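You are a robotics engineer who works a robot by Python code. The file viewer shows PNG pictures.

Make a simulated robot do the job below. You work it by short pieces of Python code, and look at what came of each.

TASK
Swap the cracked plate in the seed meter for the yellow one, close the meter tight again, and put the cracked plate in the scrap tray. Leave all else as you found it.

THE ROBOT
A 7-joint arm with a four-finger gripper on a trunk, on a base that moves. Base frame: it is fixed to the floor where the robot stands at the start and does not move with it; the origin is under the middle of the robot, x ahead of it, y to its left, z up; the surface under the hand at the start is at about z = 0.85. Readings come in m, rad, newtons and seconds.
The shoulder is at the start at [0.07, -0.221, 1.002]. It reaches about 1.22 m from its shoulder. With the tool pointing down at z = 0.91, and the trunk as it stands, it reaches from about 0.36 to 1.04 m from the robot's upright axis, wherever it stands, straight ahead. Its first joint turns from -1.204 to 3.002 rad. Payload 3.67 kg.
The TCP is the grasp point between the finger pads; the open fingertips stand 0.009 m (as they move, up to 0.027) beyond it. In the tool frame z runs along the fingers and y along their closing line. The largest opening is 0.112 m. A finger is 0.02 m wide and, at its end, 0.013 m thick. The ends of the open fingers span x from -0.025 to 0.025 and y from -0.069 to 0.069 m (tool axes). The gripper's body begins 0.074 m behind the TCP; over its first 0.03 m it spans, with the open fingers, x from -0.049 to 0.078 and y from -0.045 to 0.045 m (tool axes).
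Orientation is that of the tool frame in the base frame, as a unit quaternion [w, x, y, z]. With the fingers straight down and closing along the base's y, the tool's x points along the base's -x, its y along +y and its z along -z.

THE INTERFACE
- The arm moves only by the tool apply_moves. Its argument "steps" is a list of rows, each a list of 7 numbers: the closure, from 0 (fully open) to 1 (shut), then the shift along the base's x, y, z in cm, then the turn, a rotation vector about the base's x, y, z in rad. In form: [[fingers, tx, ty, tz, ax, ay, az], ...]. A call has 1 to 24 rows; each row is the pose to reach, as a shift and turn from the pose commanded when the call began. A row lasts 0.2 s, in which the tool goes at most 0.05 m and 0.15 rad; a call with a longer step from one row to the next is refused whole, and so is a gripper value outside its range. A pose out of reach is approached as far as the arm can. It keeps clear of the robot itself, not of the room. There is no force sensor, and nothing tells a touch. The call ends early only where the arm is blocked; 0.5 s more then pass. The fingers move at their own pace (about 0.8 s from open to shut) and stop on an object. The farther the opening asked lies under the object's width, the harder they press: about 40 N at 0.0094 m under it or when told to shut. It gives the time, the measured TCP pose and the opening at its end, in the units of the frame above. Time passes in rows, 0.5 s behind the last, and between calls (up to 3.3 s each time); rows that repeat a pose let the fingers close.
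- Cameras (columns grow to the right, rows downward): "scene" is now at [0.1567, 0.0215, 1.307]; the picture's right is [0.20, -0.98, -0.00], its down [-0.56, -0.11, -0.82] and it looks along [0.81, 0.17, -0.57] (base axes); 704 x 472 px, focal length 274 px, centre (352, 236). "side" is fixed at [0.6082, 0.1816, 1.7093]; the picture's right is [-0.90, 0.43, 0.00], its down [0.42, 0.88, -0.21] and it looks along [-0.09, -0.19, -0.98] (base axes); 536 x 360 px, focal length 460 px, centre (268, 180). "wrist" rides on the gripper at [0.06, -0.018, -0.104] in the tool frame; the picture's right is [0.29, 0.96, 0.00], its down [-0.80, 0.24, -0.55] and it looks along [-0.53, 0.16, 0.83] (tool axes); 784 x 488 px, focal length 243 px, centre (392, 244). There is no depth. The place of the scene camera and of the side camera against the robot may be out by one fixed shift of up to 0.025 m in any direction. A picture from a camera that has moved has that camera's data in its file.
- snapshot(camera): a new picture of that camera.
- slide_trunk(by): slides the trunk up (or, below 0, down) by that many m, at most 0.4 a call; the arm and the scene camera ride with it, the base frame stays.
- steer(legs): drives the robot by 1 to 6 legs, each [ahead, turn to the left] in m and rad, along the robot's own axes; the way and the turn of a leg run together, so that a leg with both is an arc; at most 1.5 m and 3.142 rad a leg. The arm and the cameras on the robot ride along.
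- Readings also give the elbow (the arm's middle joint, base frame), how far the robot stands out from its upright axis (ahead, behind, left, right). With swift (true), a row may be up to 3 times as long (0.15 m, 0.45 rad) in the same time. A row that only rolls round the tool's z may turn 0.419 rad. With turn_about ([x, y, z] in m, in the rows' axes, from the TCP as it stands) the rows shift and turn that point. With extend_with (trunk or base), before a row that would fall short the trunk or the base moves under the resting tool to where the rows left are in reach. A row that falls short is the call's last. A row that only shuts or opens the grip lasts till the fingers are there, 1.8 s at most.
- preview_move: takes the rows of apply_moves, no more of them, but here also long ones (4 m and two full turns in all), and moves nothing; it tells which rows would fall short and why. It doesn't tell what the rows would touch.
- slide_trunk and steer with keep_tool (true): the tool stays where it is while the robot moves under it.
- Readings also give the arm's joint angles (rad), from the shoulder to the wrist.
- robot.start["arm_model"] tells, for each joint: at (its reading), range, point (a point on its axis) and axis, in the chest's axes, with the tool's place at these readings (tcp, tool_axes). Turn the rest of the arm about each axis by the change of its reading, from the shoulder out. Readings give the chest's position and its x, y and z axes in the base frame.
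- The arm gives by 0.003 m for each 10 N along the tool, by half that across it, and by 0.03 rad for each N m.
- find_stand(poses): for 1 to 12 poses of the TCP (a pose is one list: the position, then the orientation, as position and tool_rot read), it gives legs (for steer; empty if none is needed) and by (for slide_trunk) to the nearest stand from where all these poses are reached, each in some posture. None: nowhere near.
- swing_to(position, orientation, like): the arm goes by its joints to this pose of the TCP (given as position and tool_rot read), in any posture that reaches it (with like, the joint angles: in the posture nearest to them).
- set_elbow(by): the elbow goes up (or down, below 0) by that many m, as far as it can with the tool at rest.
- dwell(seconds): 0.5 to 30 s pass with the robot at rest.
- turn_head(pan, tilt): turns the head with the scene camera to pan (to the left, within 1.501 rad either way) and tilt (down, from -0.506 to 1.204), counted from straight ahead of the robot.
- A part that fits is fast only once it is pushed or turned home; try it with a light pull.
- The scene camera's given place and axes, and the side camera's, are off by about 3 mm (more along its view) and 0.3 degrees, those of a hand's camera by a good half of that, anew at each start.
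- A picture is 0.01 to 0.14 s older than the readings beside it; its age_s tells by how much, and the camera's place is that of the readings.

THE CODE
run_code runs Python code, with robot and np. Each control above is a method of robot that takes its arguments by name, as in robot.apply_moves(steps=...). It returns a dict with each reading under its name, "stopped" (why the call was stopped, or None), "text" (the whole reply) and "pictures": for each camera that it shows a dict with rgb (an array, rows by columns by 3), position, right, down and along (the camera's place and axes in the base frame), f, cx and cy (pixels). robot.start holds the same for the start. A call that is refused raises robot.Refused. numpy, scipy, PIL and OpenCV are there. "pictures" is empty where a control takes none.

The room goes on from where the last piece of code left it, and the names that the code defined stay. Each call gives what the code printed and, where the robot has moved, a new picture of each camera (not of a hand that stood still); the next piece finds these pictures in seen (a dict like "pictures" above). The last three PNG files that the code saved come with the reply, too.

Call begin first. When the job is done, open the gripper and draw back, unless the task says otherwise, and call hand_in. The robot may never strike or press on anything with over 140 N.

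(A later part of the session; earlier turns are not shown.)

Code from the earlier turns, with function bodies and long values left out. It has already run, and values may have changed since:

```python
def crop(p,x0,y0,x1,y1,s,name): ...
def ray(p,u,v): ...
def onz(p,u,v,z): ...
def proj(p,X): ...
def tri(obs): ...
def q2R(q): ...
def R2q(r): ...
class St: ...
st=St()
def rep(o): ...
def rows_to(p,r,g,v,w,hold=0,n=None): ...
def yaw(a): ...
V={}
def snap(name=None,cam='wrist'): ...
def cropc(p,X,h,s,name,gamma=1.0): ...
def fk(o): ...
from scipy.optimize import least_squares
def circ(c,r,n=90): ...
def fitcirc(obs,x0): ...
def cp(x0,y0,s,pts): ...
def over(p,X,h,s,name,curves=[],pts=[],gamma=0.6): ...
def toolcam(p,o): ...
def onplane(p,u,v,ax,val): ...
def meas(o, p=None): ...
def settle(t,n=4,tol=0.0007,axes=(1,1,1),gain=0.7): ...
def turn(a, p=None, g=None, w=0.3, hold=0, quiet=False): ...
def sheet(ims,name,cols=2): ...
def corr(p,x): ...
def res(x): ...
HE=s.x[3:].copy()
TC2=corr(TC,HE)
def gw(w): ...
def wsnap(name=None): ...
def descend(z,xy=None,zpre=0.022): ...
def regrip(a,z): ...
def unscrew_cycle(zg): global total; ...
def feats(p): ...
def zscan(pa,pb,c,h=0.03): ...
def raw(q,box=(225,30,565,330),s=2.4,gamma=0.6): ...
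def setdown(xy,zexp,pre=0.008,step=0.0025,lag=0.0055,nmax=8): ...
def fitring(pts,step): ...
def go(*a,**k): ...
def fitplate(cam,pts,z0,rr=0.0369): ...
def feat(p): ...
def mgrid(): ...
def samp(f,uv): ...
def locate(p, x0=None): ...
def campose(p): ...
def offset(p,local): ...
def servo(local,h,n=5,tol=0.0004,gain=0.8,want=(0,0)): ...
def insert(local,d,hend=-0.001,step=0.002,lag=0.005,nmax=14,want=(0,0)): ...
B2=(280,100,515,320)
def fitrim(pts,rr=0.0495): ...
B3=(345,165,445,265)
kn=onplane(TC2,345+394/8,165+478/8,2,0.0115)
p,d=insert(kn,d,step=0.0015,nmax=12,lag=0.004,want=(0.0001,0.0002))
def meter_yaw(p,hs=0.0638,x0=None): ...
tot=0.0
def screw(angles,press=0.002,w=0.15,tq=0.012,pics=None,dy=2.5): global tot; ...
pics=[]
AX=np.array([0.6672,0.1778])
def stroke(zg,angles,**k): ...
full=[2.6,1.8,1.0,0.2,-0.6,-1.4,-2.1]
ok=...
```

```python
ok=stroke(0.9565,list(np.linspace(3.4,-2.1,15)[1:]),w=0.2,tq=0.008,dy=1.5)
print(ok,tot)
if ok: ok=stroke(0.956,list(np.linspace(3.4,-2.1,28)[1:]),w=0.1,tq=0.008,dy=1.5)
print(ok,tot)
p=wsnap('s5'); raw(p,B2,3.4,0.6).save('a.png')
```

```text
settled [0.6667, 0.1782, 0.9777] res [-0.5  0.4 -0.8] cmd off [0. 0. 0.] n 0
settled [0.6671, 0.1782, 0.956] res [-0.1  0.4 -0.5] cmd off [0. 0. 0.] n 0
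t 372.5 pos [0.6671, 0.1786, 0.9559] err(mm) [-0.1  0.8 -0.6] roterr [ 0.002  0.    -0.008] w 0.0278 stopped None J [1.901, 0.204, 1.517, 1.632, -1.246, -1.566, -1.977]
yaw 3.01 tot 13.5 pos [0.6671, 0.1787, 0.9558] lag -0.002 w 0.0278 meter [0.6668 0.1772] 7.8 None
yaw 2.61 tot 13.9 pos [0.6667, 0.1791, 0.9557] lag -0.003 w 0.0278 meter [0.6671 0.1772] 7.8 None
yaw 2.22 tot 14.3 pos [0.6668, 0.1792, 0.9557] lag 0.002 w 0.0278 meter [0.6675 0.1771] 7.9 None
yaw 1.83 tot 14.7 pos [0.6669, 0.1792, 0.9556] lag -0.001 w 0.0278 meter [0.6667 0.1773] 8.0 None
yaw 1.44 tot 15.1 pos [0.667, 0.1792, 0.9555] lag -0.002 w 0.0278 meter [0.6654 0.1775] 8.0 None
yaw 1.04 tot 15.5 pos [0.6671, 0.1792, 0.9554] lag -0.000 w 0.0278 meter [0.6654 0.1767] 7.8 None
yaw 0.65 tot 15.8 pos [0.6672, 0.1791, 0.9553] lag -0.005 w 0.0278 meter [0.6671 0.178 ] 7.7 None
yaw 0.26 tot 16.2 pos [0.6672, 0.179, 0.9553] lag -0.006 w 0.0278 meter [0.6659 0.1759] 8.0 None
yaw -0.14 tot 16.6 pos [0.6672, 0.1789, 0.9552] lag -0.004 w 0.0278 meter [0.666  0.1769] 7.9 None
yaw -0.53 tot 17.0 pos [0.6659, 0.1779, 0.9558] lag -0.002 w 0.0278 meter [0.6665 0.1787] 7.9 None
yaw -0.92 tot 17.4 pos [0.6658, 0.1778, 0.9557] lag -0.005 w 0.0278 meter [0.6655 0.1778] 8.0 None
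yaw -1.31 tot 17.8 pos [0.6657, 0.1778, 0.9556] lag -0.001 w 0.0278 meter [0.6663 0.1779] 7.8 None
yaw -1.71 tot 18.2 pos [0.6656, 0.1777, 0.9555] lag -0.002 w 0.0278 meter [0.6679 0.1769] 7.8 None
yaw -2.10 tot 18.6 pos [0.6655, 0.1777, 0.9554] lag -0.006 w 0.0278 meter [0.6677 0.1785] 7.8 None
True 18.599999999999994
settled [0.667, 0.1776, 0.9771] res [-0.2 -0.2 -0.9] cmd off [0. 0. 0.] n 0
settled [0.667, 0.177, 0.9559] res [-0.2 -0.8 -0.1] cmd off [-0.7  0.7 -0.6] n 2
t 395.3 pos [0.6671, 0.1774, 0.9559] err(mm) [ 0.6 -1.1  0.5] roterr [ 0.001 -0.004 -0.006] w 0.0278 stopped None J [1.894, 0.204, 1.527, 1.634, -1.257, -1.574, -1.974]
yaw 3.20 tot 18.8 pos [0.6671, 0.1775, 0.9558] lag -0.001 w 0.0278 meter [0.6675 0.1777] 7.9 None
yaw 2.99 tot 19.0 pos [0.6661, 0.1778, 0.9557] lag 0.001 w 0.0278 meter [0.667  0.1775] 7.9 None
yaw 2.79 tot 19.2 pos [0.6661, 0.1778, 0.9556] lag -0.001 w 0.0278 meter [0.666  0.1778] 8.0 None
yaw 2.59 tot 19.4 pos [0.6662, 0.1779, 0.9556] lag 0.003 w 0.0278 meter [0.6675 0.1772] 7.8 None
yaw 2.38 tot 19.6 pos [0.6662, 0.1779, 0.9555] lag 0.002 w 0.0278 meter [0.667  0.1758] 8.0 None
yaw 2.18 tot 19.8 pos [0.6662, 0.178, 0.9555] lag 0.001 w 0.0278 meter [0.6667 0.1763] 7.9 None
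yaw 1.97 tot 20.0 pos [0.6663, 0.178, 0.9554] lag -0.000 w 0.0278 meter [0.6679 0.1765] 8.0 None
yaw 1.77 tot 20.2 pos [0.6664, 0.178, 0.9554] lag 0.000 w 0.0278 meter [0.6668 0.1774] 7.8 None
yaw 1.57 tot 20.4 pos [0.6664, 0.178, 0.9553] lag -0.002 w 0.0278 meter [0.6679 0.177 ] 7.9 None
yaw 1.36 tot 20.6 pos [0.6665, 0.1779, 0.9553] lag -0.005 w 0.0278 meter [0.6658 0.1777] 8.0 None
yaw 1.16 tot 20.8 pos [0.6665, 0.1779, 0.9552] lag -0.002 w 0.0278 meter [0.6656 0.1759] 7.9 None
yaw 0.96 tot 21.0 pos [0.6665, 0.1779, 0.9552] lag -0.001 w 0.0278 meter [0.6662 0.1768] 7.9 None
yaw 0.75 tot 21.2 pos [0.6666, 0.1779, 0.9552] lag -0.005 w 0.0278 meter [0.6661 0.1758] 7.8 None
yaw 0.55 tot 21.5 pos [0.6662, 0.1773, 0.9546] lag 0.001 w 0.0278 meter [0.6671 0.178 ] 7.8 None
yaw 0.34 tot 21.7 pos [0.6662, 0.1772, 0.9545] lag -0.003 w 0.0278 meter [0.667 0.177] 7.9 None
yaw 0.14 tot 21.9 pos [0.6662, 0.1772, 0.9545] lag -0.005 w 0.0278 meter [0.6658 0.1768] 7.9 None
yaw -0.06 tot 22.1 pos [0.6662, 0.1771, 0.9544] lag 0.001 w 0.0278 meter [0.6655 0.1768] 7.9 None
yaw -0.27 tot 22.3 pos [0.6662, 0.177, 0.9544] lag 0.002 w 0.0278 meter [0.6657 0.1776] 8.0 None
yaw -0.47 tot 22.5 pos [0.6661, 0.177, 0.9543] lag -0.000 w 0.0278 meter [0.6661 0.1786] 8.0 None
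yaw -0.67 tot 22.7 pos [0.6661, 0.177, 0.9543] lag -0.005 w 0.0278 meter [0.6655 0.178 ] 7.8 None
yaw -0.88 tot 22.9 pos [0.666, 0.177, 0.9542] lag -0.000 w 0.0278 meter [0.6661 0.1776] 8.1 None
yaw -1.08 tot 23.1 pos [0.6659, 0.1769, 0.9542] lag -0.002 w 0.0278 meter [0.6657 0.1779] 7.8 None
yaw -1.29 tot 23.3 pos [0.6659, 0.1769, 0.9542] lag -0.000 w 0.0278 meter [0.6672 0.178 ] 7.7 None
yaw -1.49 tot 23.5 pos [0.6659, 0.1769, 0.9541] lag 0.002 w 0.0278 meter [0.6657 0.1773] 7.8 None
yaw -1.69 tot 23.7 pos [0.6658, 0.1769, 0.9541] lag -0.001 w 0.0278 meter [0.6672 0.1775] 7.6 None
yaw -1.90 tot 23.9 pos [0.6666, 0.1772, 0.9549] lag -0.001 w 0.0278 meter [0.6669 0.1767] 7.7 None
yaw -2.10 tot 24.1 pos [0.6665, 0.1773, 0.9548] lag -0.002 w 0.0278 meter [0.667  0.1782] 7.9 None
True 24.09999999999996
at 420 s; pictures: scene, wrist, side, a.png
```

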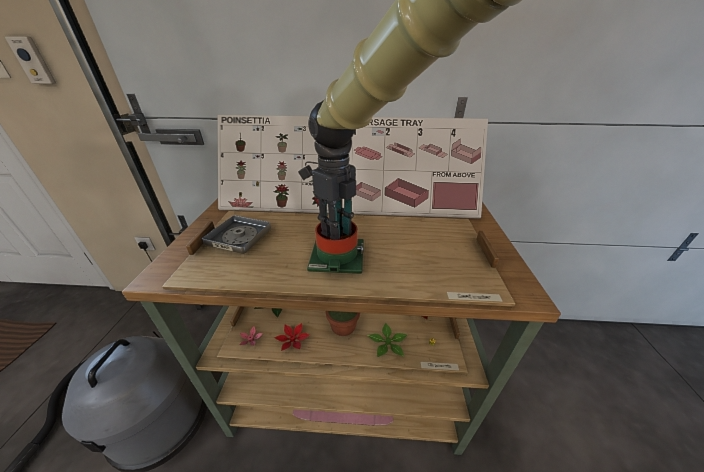

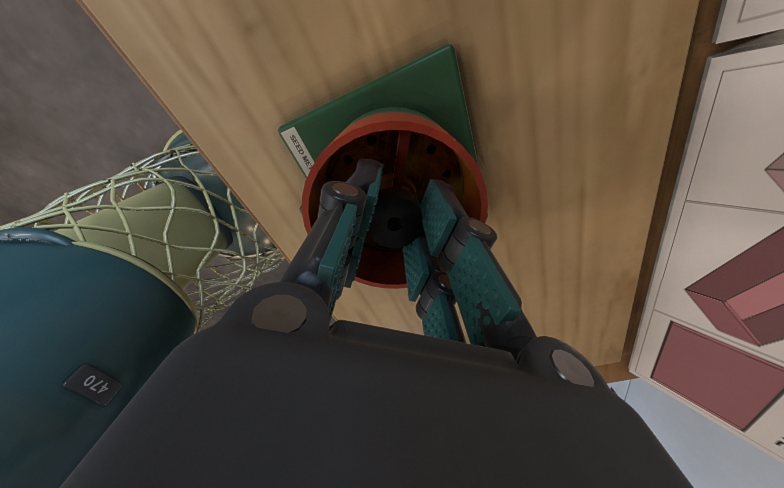

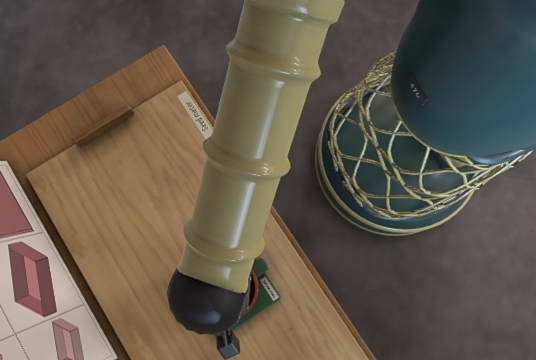

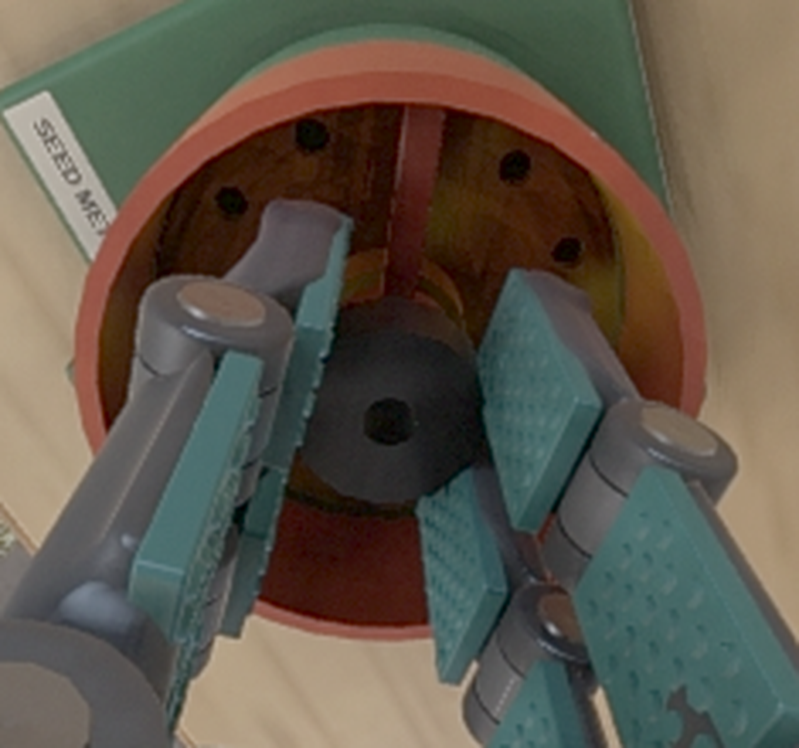

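```python
go([st.p[0],st.p[1],st.last['position'][2]],v=0.003,hold=1,quiet=True)
AX=np.array([0.6667,0.1776])
regrip(1.6,0.9555)
pics=[]
ok=screw(list(np.arange(1.5,-2.11,-0.1)),press=0.003,w=0.05,tq=0.008,dy=1.2,pics=pics)
print(ok,tot)
sheet([raw(q,B2,3.4,0.6) for q in (pics[0],pics[-1])],'a.png')
```

```text
settled [0.666, 0.178, 0.9781] res [-0.7  0.4  0.6] cmd off [0.5 0.3 0.6] n 2
settled [0.666, 0.1784, 0.9557] res [-0.7  0.8  0.2] cmd off [0.5 0.3 0.6] n 0
t 430.4 pos [0.6668, 0.1772, 0.9558] err(mm) [-0.4 -0.7 -0.3] roterr [ 0.001  0.001 -0.001] w 0.029 stopped None J [2.079, 0.178, 1.304, 1.632, -1.073, -1.393, -0.255]
yaw 1.50 tot 24.2 pos [0.6668, 0.1772, 0.9557] lag 0.003 w 0.0290 meter [0.6663 0.1768] 7.7 None
yaw 1.40 tot 24.3 pos [0.6667, 0.1771, 0.9557] lag -0.003 w 0.0290 meter [0.6658 0.1767] 8.0 None
yaw 1.30 tot 24.4 pos [0.6667, 0.1771, 0.9557] lag 0.003 w 0.0290 meter [0.665  0.1769] 7.9 None
yaw 1.20 tot 24.5 pos [0.6667, 0.1771, 0.9557] lag 0.001 w 0.0290 meter [0.664  0.1767] 7.9 None
yaw 1.10 tot 24.6 pos [0.6666, 0.1771, 0.9557] lag 0.001 w 0.0290 meter [0.6639 0.1772] 7.9 None
yaw 1.00 tot 24.7 pos [0.6666, 0.177, 0.9556] lag 0.003 w 0.0290 meter [0.6662 0.1765] 7.9 None
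yaw 0.90 tot 24.8 pos [0.6665, 0.177, 0.9556] lag 0.005 w 0.0290 meter [0.6647 0.1771] 7.9 None
yaw 0.80 tot 24.9 pos [0.6665, 0.177, 0.9556] lag 0.006 w 0.0290 meter [0.6656 0.1774] 7.8 None
yaw 0.70 tot 25.0 pos [0.6664, 0.1771, 0.9556] lag 0.004 w 0.0290 meter [0.6667 0.1756] 7.8 None
yaw 0.60 tot 25.1 pos [0.6664, 0.1771, 0.9556] lag 0.009 w 0.0290 meter [0.6657 0.1777] 7.6 None
False 25.099999999999973
at 438 s; pictures: scene, wrist, side, a.png
```

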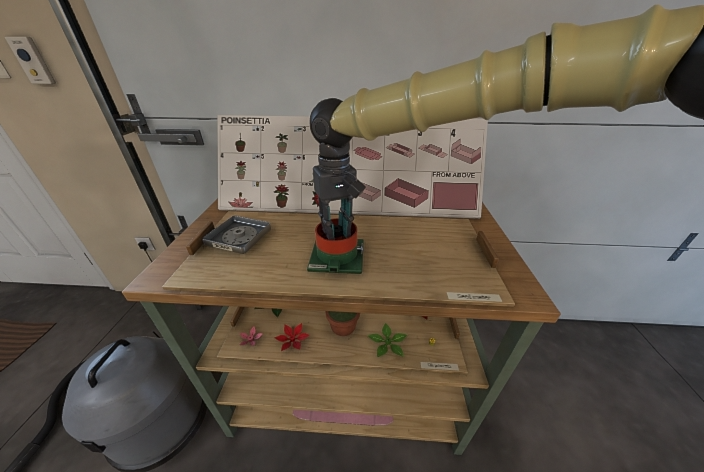

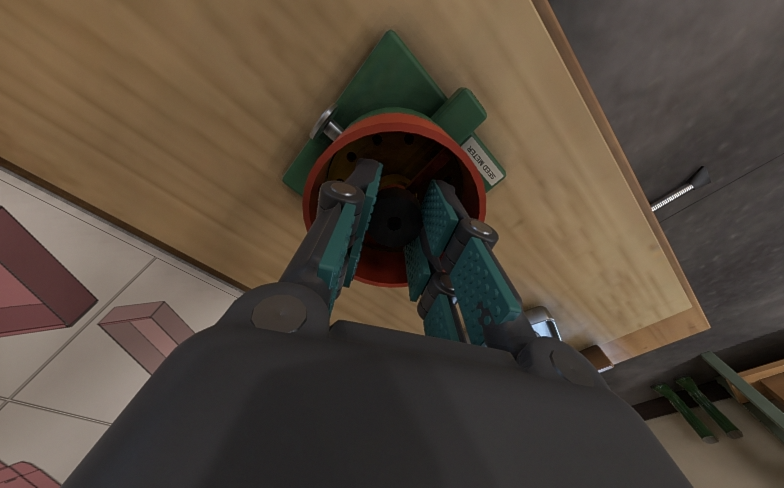

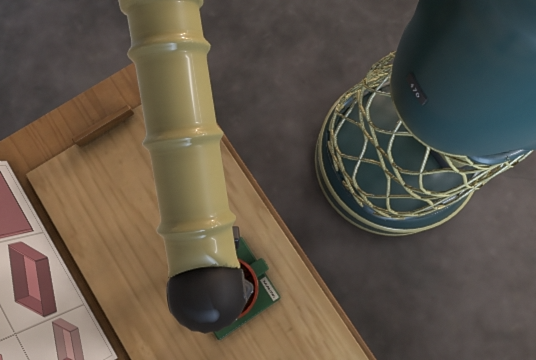

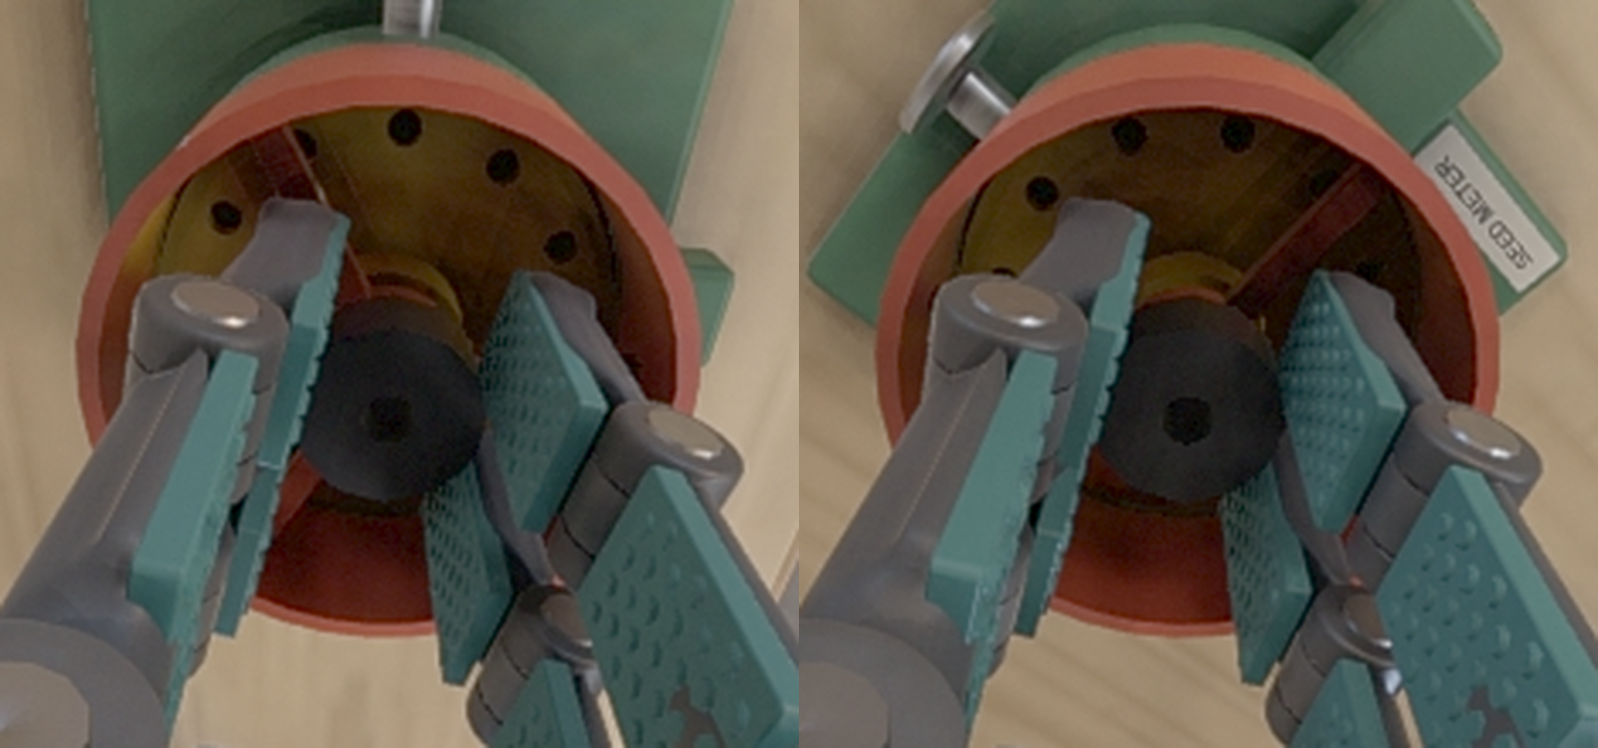

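```python
pics=[]
ok=screw(list(np.arange(0.56,0.19,-0.04)),press=0.003,w=0.02,tq=0.024,dy=1.5,pics=pics)
print(ok,tot)
sheet([raw(q,B2,3.4,0.6) for q in (pics[0],pics[-1])],'a.png')
```

```text
yaw 0.56 tot 25.1 pos [0.6664, 0.1772, 0.9556] lag 0.004 w 0.0290 meter [0.6669 0.1773] 7.7 None
yaw 0.52 tot 25.2 pos [0.6664, 0.1772, 0.9556] lag 0.006 w 0.0290 meter [0.6649 0.1774] 7.9 None
yaw 0.48 tot 25.2 pos [0.6664, 0.1772, 0.9556] lag 0.009 w 0.0290 meter [0.6656 0.1772] 7.8 None
yaw 0.44 tot 25.3 pos [0.6663, 0.1772, 0.9556] lag 0.004 w 0.0290 meter [0.6648 0.1772] 7.8 None
yaw 0.40 tot 25.3 pos [0.6663, 0.1772, 0.9556] lag 0.009 w 0.0290 meter [0.6653 0.1779] 7.7 None
yaw 0.36 tot 25.3 pos [0.6663, 0.1772, 0.9556] lag 0.010 w 0.0290 meter [0.666  0.1774] 7.9 None
yaw 0.32 tot 25.4 pos [0.6663, 0.1773, 0.9556] lag 0.007 w 0.0290 meter [0.665  0.1782] 7.8 None
yaw 0.28 tot 25.4 pos [0.6663, 0.1772, 0.9556] lag 0.009 w 0.0290 meter [0.6669 0.1764] 7.8 None
yaw 0.24 tot 25.5 pos [0.6663, 0.1772, 0.9556] lag 0.009 w 0.0290 meter [0.6644 0.1768] 7.9 None
yaw 0.20 tot 25.5 pos [0.6663, 0.1773, 0.9556] lag 0.008 w 0.0290 meter [0.6661 0.1766] 7.8 None
True 25.499999999999964
at 445 s; pictures: scene, wrist, side, a.png
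```

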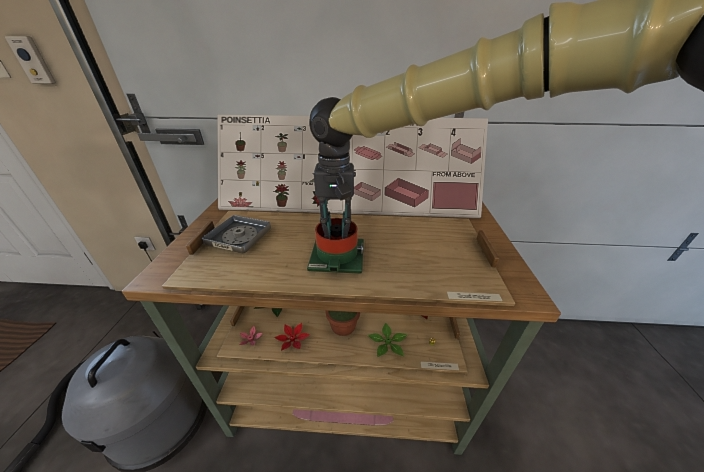

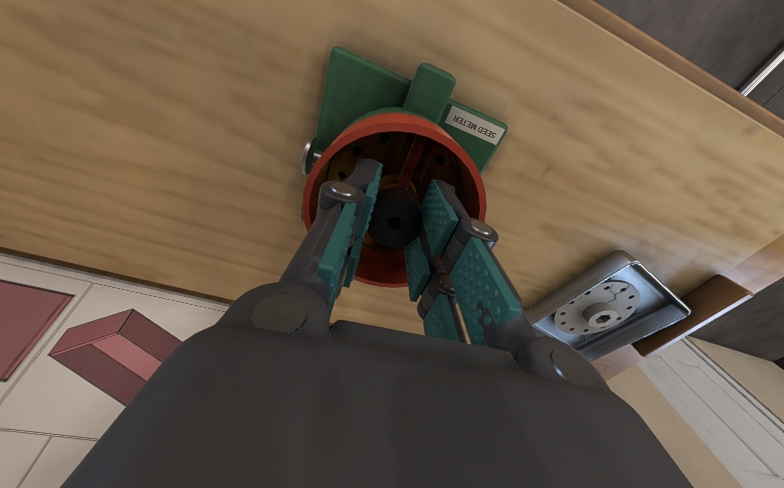

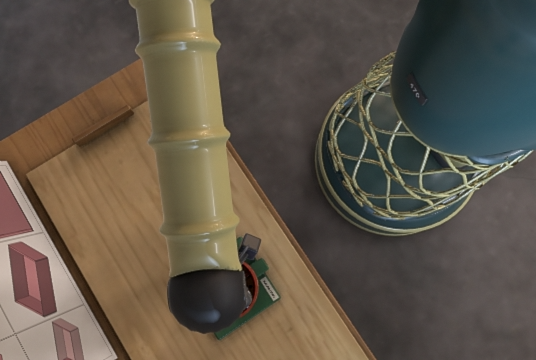

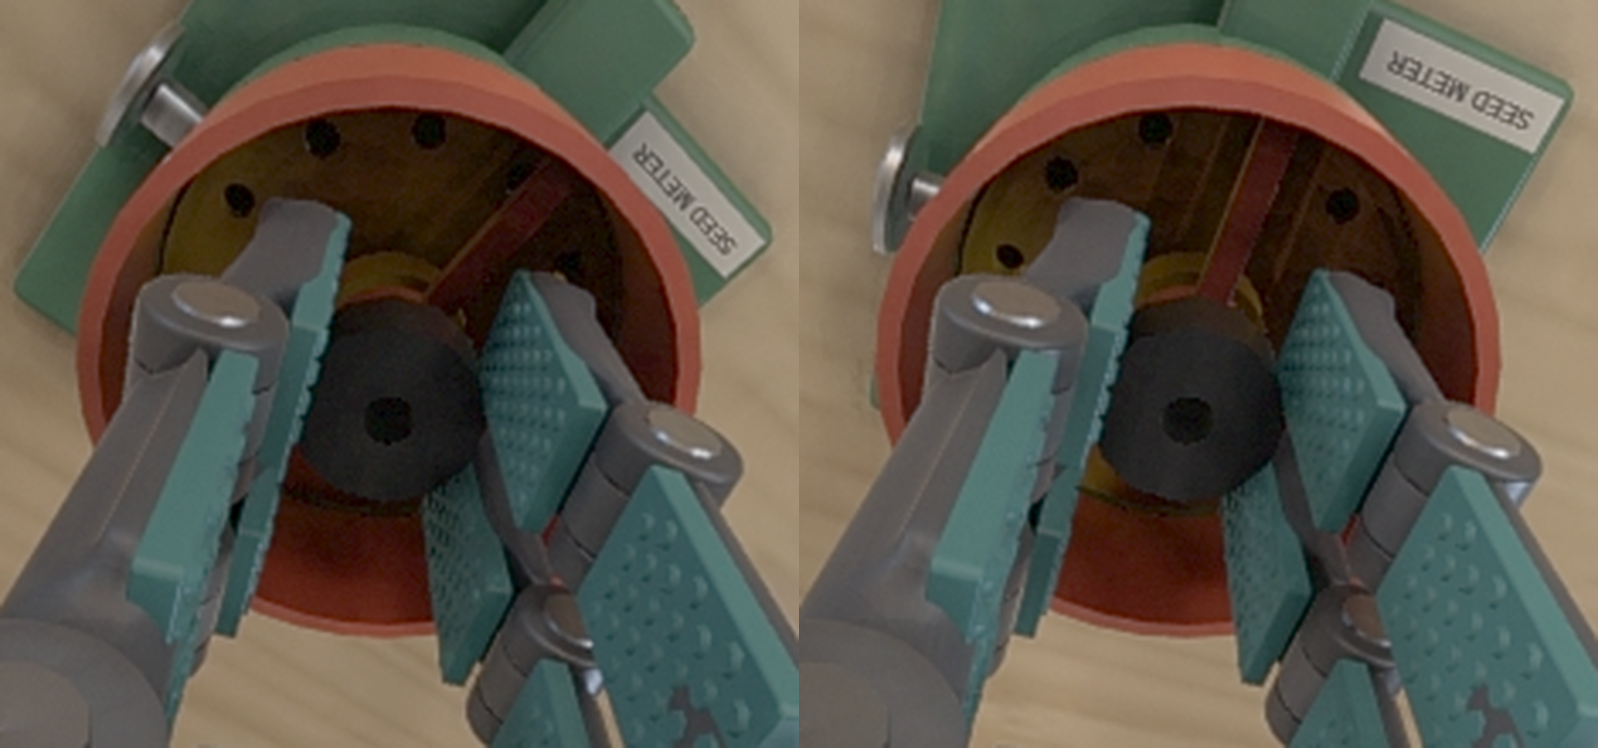

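```python
pics=[]
ok=screw(list(np.arange(0.15,-0.46,-0.05)),press=0.003,w=0.025,tq=0.022,dy=1.5,pics=pics)
print(ok,tot)
sheet([raw(q,B2,3.4,0.6) for q in (pics[0],pics[-1])],'a.png')
sheet([raw(q,B3,8,0.45) for q in (pics[0],pics[-1])],'b.png')
```

```text
yaw 0.15 tot 25.5 pos [0.6664, 0.1776, 0.9555] lag 0.010 w 0.0290 meter [0.6653 0.1772] 7.8 None
yaw 0.10 tot 25.6 pos [0.6664, 0.1776, 0.9555] lag 0.010 w 0.0290 meter [0.6661 0.1762] 7.7 None
yaw 0.05 tot 25.6 pos [0.6664, 0.1776, 0.9555] lag 0.012 w 0.0290 meter [0.6656 0.1763] 7.9 None
yaw -0.00 tot 25.7 pos [0.6664, 0.1776, 0.9555] lag 0.012 w 0.0290 meter [0.6658 0.1769] 7.6 None
yaw -0.05 tot 25.7 pos [0.6664, 0.1776, 0.9554] lag 0.016 w 0.0290 meter [0.6652 0.1767] 7.7 None
yaw -0.10 tot 25.8 pos [0.6664, 0.1776, 0.9554] lag 0.008 w 0.0290 meter [0.6652 0.1774] 7.8 None
yaw -0.15 tot 25.8 pos [0.6664, 0.1776, 0.9554] lag 0.014 w 0.0290 meter [0.6664 0.1771] 7.7 None
yaw -0.20 tot 25.9 pos [0.6664, 0.1777, 0.9554] lag 0.010 w 0.0290 meter [0.6663 0.1768] 7.7 None
yaw -0.25 tot 25.9 pos [0.6664, 0.1777, 0.9554] lag 0.011 w 0.0290 meter [0.6652 0.1785] 7.7 None
yaw -0.30 tot 26.0 pos [0.6664, 0.1777, 0.9554] lag 0.013 w 0.0290 meter [0.6646 0.178 ] 7.7 None
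yaw -0.35 tot 26.0 pos [0.6664, 0.1777, 0.9554] lag 0.010 w 0.0290 meter [0.666  0.1777] 7.8 None
yaw -0.40 tot 26.1 pos [0.6664, 0.1777, 0.9554] lag 0.011 w 0.0290 meter [0.6661 0.1778] 7.8 None
yaw -0.45 tot 26.1 pos [0.6663, 0.1777, 0.9554] lag 0.014 w 0.0290 meter [0.6656 0.1775] 7.6 None
True 26.149999999999974
at 454 s; pictures: scene, wrist, side, a.png, b.png
```

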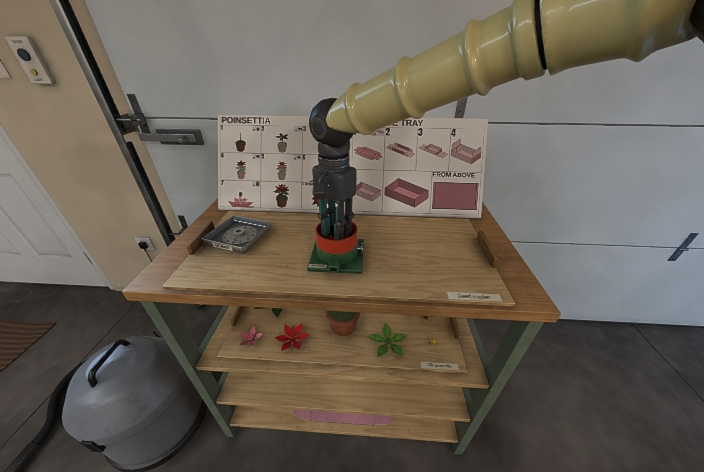

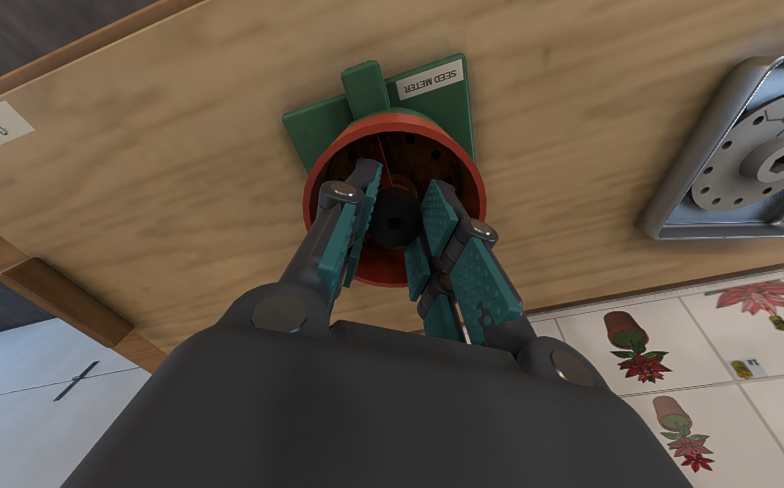

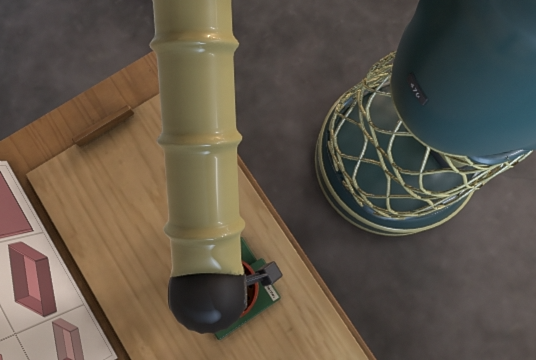

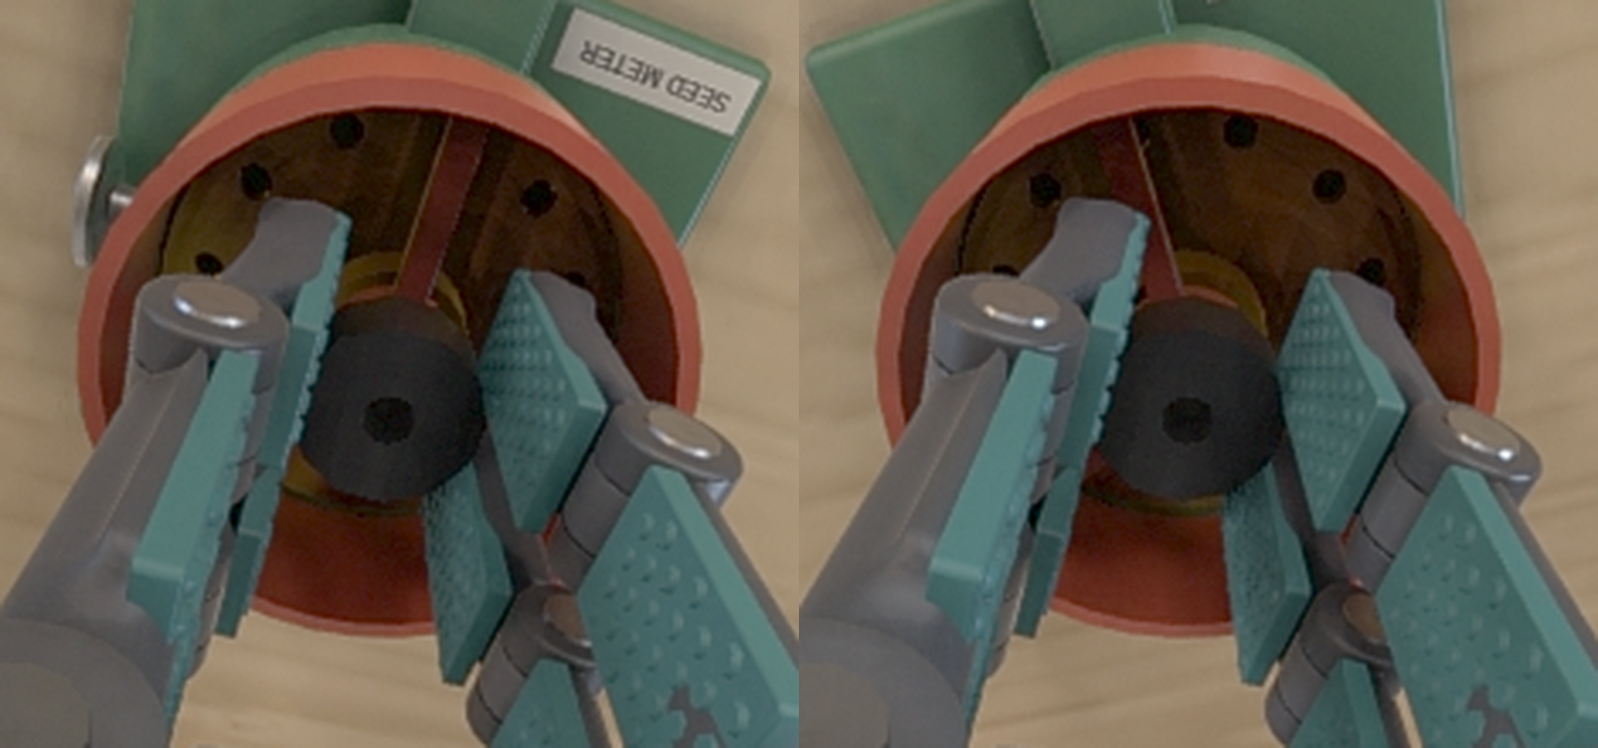

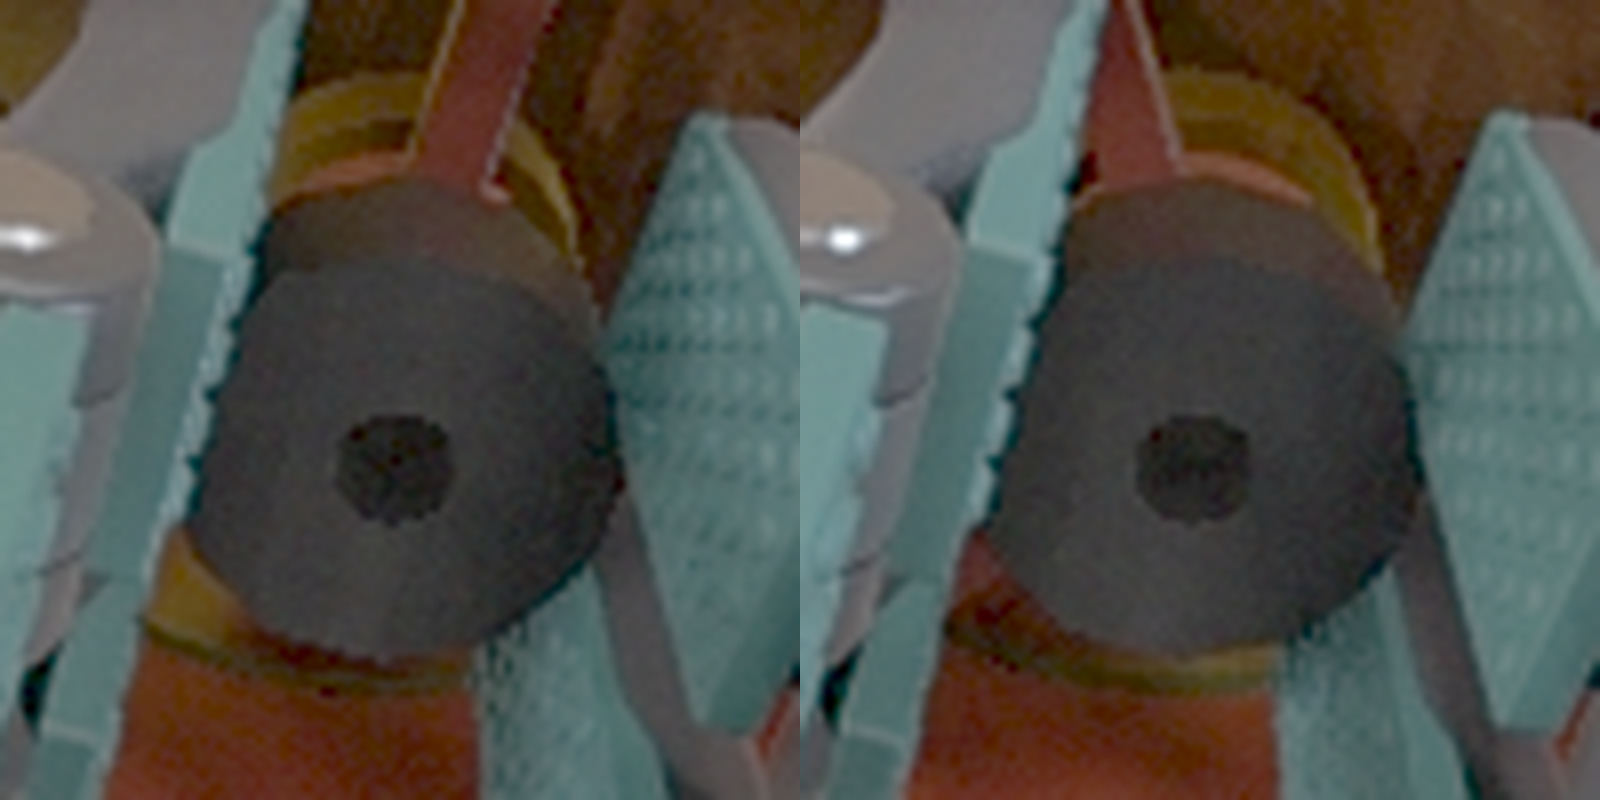

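```python
pics=[]
ok=screw(list(np.arange(-0.5,-1.31,-0.05)),press=0.003,w=0.025,tq=0.022,dy=1.2,pics=pics)
print(ok,tot)
sheet([raw(q,B2,3.4,0.6) for q in (pics[0],pics[-1])],'a.png')
sheet([raw(q,B3,8,0.45) for q in (pics[0],pics[-1])],'b.png')
```

```text
yaw -0.50 tot 26.2 pos [0.6663, 0.1777, 0.9554] lag 0.015 w 0.0290 meter [0.6654 0.1779] 7.8 None
yaw -0.55 tot 26.2 pos [0.6663, 0.1778, 0.9554] lag 0.016 w 0.0290 meter [0.6661 0.1779] 7.5 None
yaw -0.60 tot 26.3 pos [0.6663, 0.1778, 0.9554] lag 0.020 w 0.0290 meter [0.6656 0.1794] 7.6 None
yaw -0.65 tot 26.3 pos [0.6663, 0.1778, 0.9554] lag 0.017 w 0.0290 meter [0.6657 0.1782] 7.6 None
yaw -0.70 tot 26.4 pos [0.6663, 0.1778, 0.9554] lag 0.017 w 0.0290 meter [0.6659 0.1783] 7.6 None
yaw -0.75 tot 26.4 pos [0.6663, 0.1778, 0.9554] lag 0.018 w 0.0290 meter [0.6657 0.1775] 7.6 None
yaw -0.80 tot 26.5 pos [0.6663, 0.1778, 0.9554] lag 0.020 w 0.0290 meter [0.6658 0.1786] 7.7 None
yaw -0.85 tot 26.5 pos [0.6663, 0.1778, 0.9554] lag 0.020 w 0.0290 meter [0.6657 0.1777] 7.7 None
yaw -0.90 tot 26.6 pos [0.6663, 0.1778, 0.9554] lag 0.017 w 0.0290 meter [0.6655 0.1775] 7.5 None
yaw -0.95 tot 26.6 pos [0.6663, 0.1779, 0.9554] lag 0.018 w 0.0290 meter [0.6642 0.1776] 7.6 None
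yaw -1.00 tot 26.7 pos [0.6663, 0.1779, 0.9554] lag 0.019 w 0.0290 meter [0.6655 0.1787] 7.5 None
yaw -1.05 tot 26.7 pos [0.6663, 0.1779, 0.9554] lag 0.023 w 0.0290 meter [0.6659 0.1782] 7.4 None
False 26.749999999999982
at 462 s; pictures: scene, wrist, side, a.png, b.png
```

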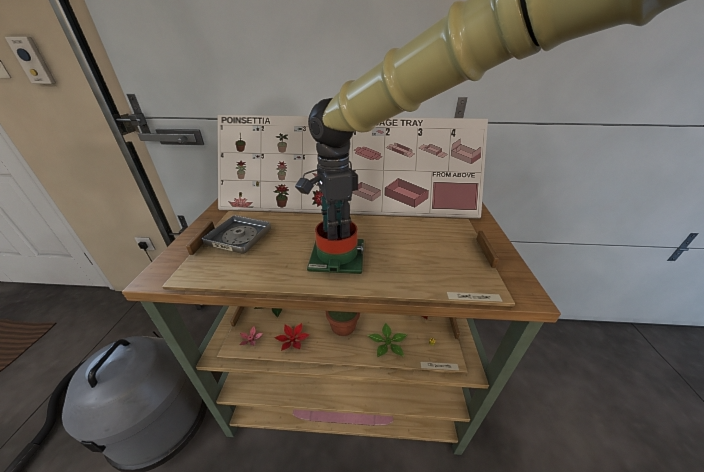

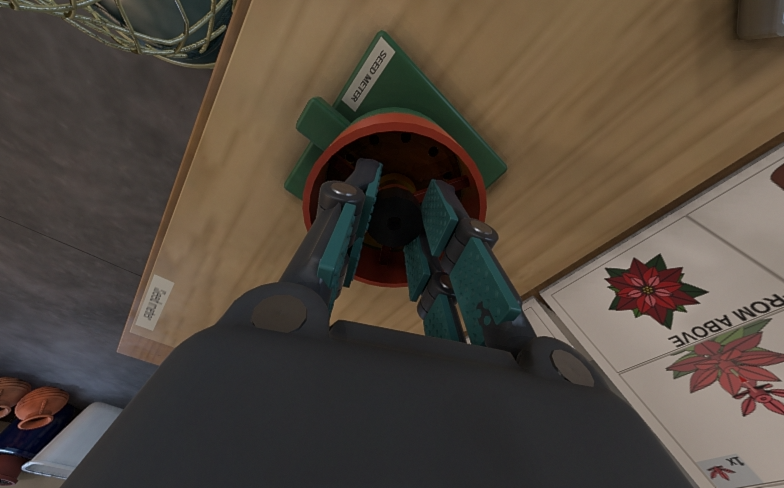

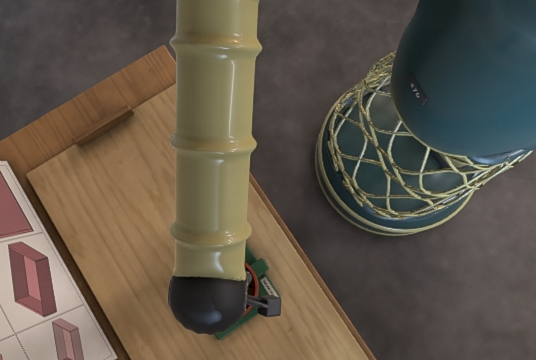

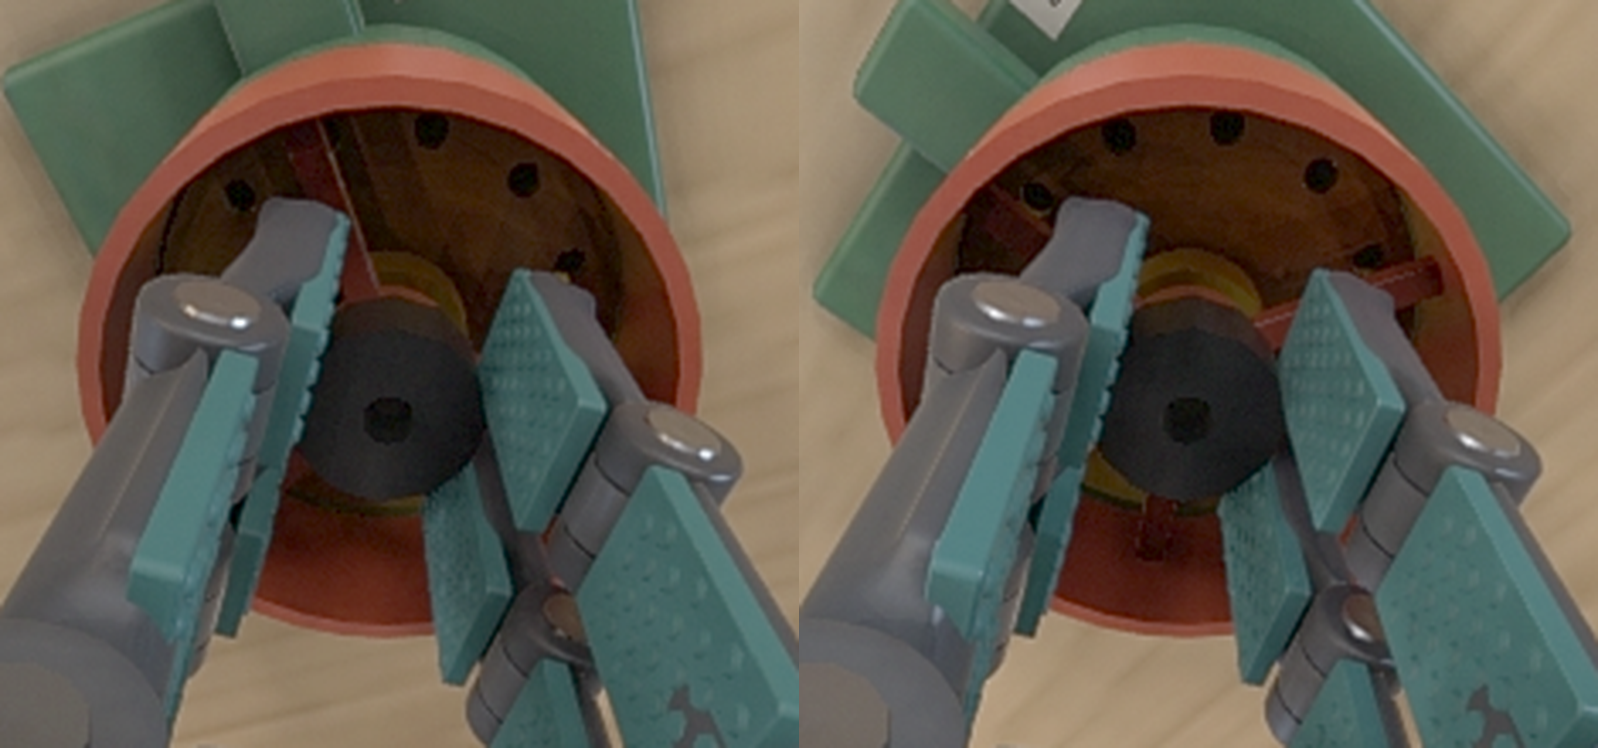

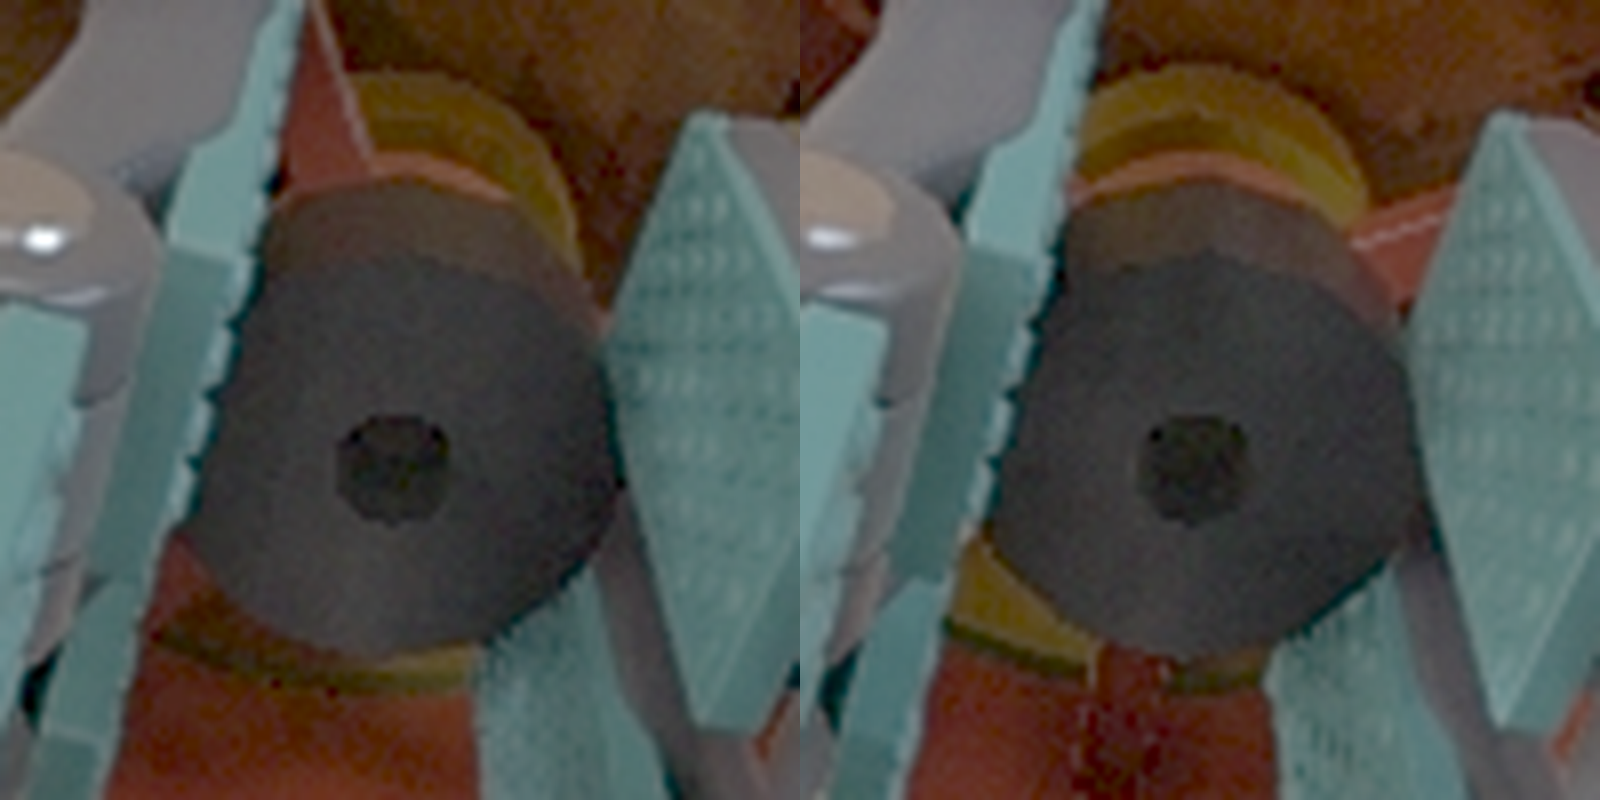

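```python
turn(st.yaw+0.012,p=[st.p[0],st.p[1],st.last['position'][2]-0.0005],w=0.02,hold=1)
go(g=gw(0.040),hold=3,quiet=True)
go([AX[0],AX[1],0.995],v=0.008,hold=1,quiet=True)
CAL=[]
for a in (-1.57,3.14,1.57,0):
    o=turn(a,hold=2,quiet=True); p=wsnap(); CAL.append((p,o))
K3=np.array([AX[0],AX[1],0.9435])
sheet([over(p,K3,45,6,None,pts=[K3]) for p,o in CAL],'a.png')
for p,o in CAL: print((proj(p,K3)-45).astype(int),np.round(meter_yaw(p),4))
go([0.62,0.178,1.02],g=0,hold=3); p=wsnap('f1')
sheet([over(p,[0.666,0.178,0.93],100,4,None),over(corr(V['w4'],HE),[0.665,0.173,0.93],100,4,None)],'b.png')
```

```text
t 462.8 pos [0.6663, 0.1779, 0.9554] err(mm) [-0.4  0.3  0.5] roterr [-0.002 -0.003  0.002] w 0.029 stopped None J [2.423, -0.005, 0.874, 1.635, -0.614, -1.075, 2.089]
[350 149] [0.6668 0.1781 0.1302]
[345 143] [0.6647 0.1758 0.1325]
[346 150] [0.6657 0.177  0.132 ]
[349 151] [0.6659 0.1774 0.1325]
t 475.7 pos [0.6173, 0.177, 1.0195] err(mm) [-2.7 -1.  -0.5] roterr [ 0.004 -0.002 -0.004] w 0.1116 stopped None J [2.358, 0.133, 1.136, 1.693, -0.792, -1.265, 1.26]
at 476 s; pictures: scene, wrist, side, a.png, b.png
```

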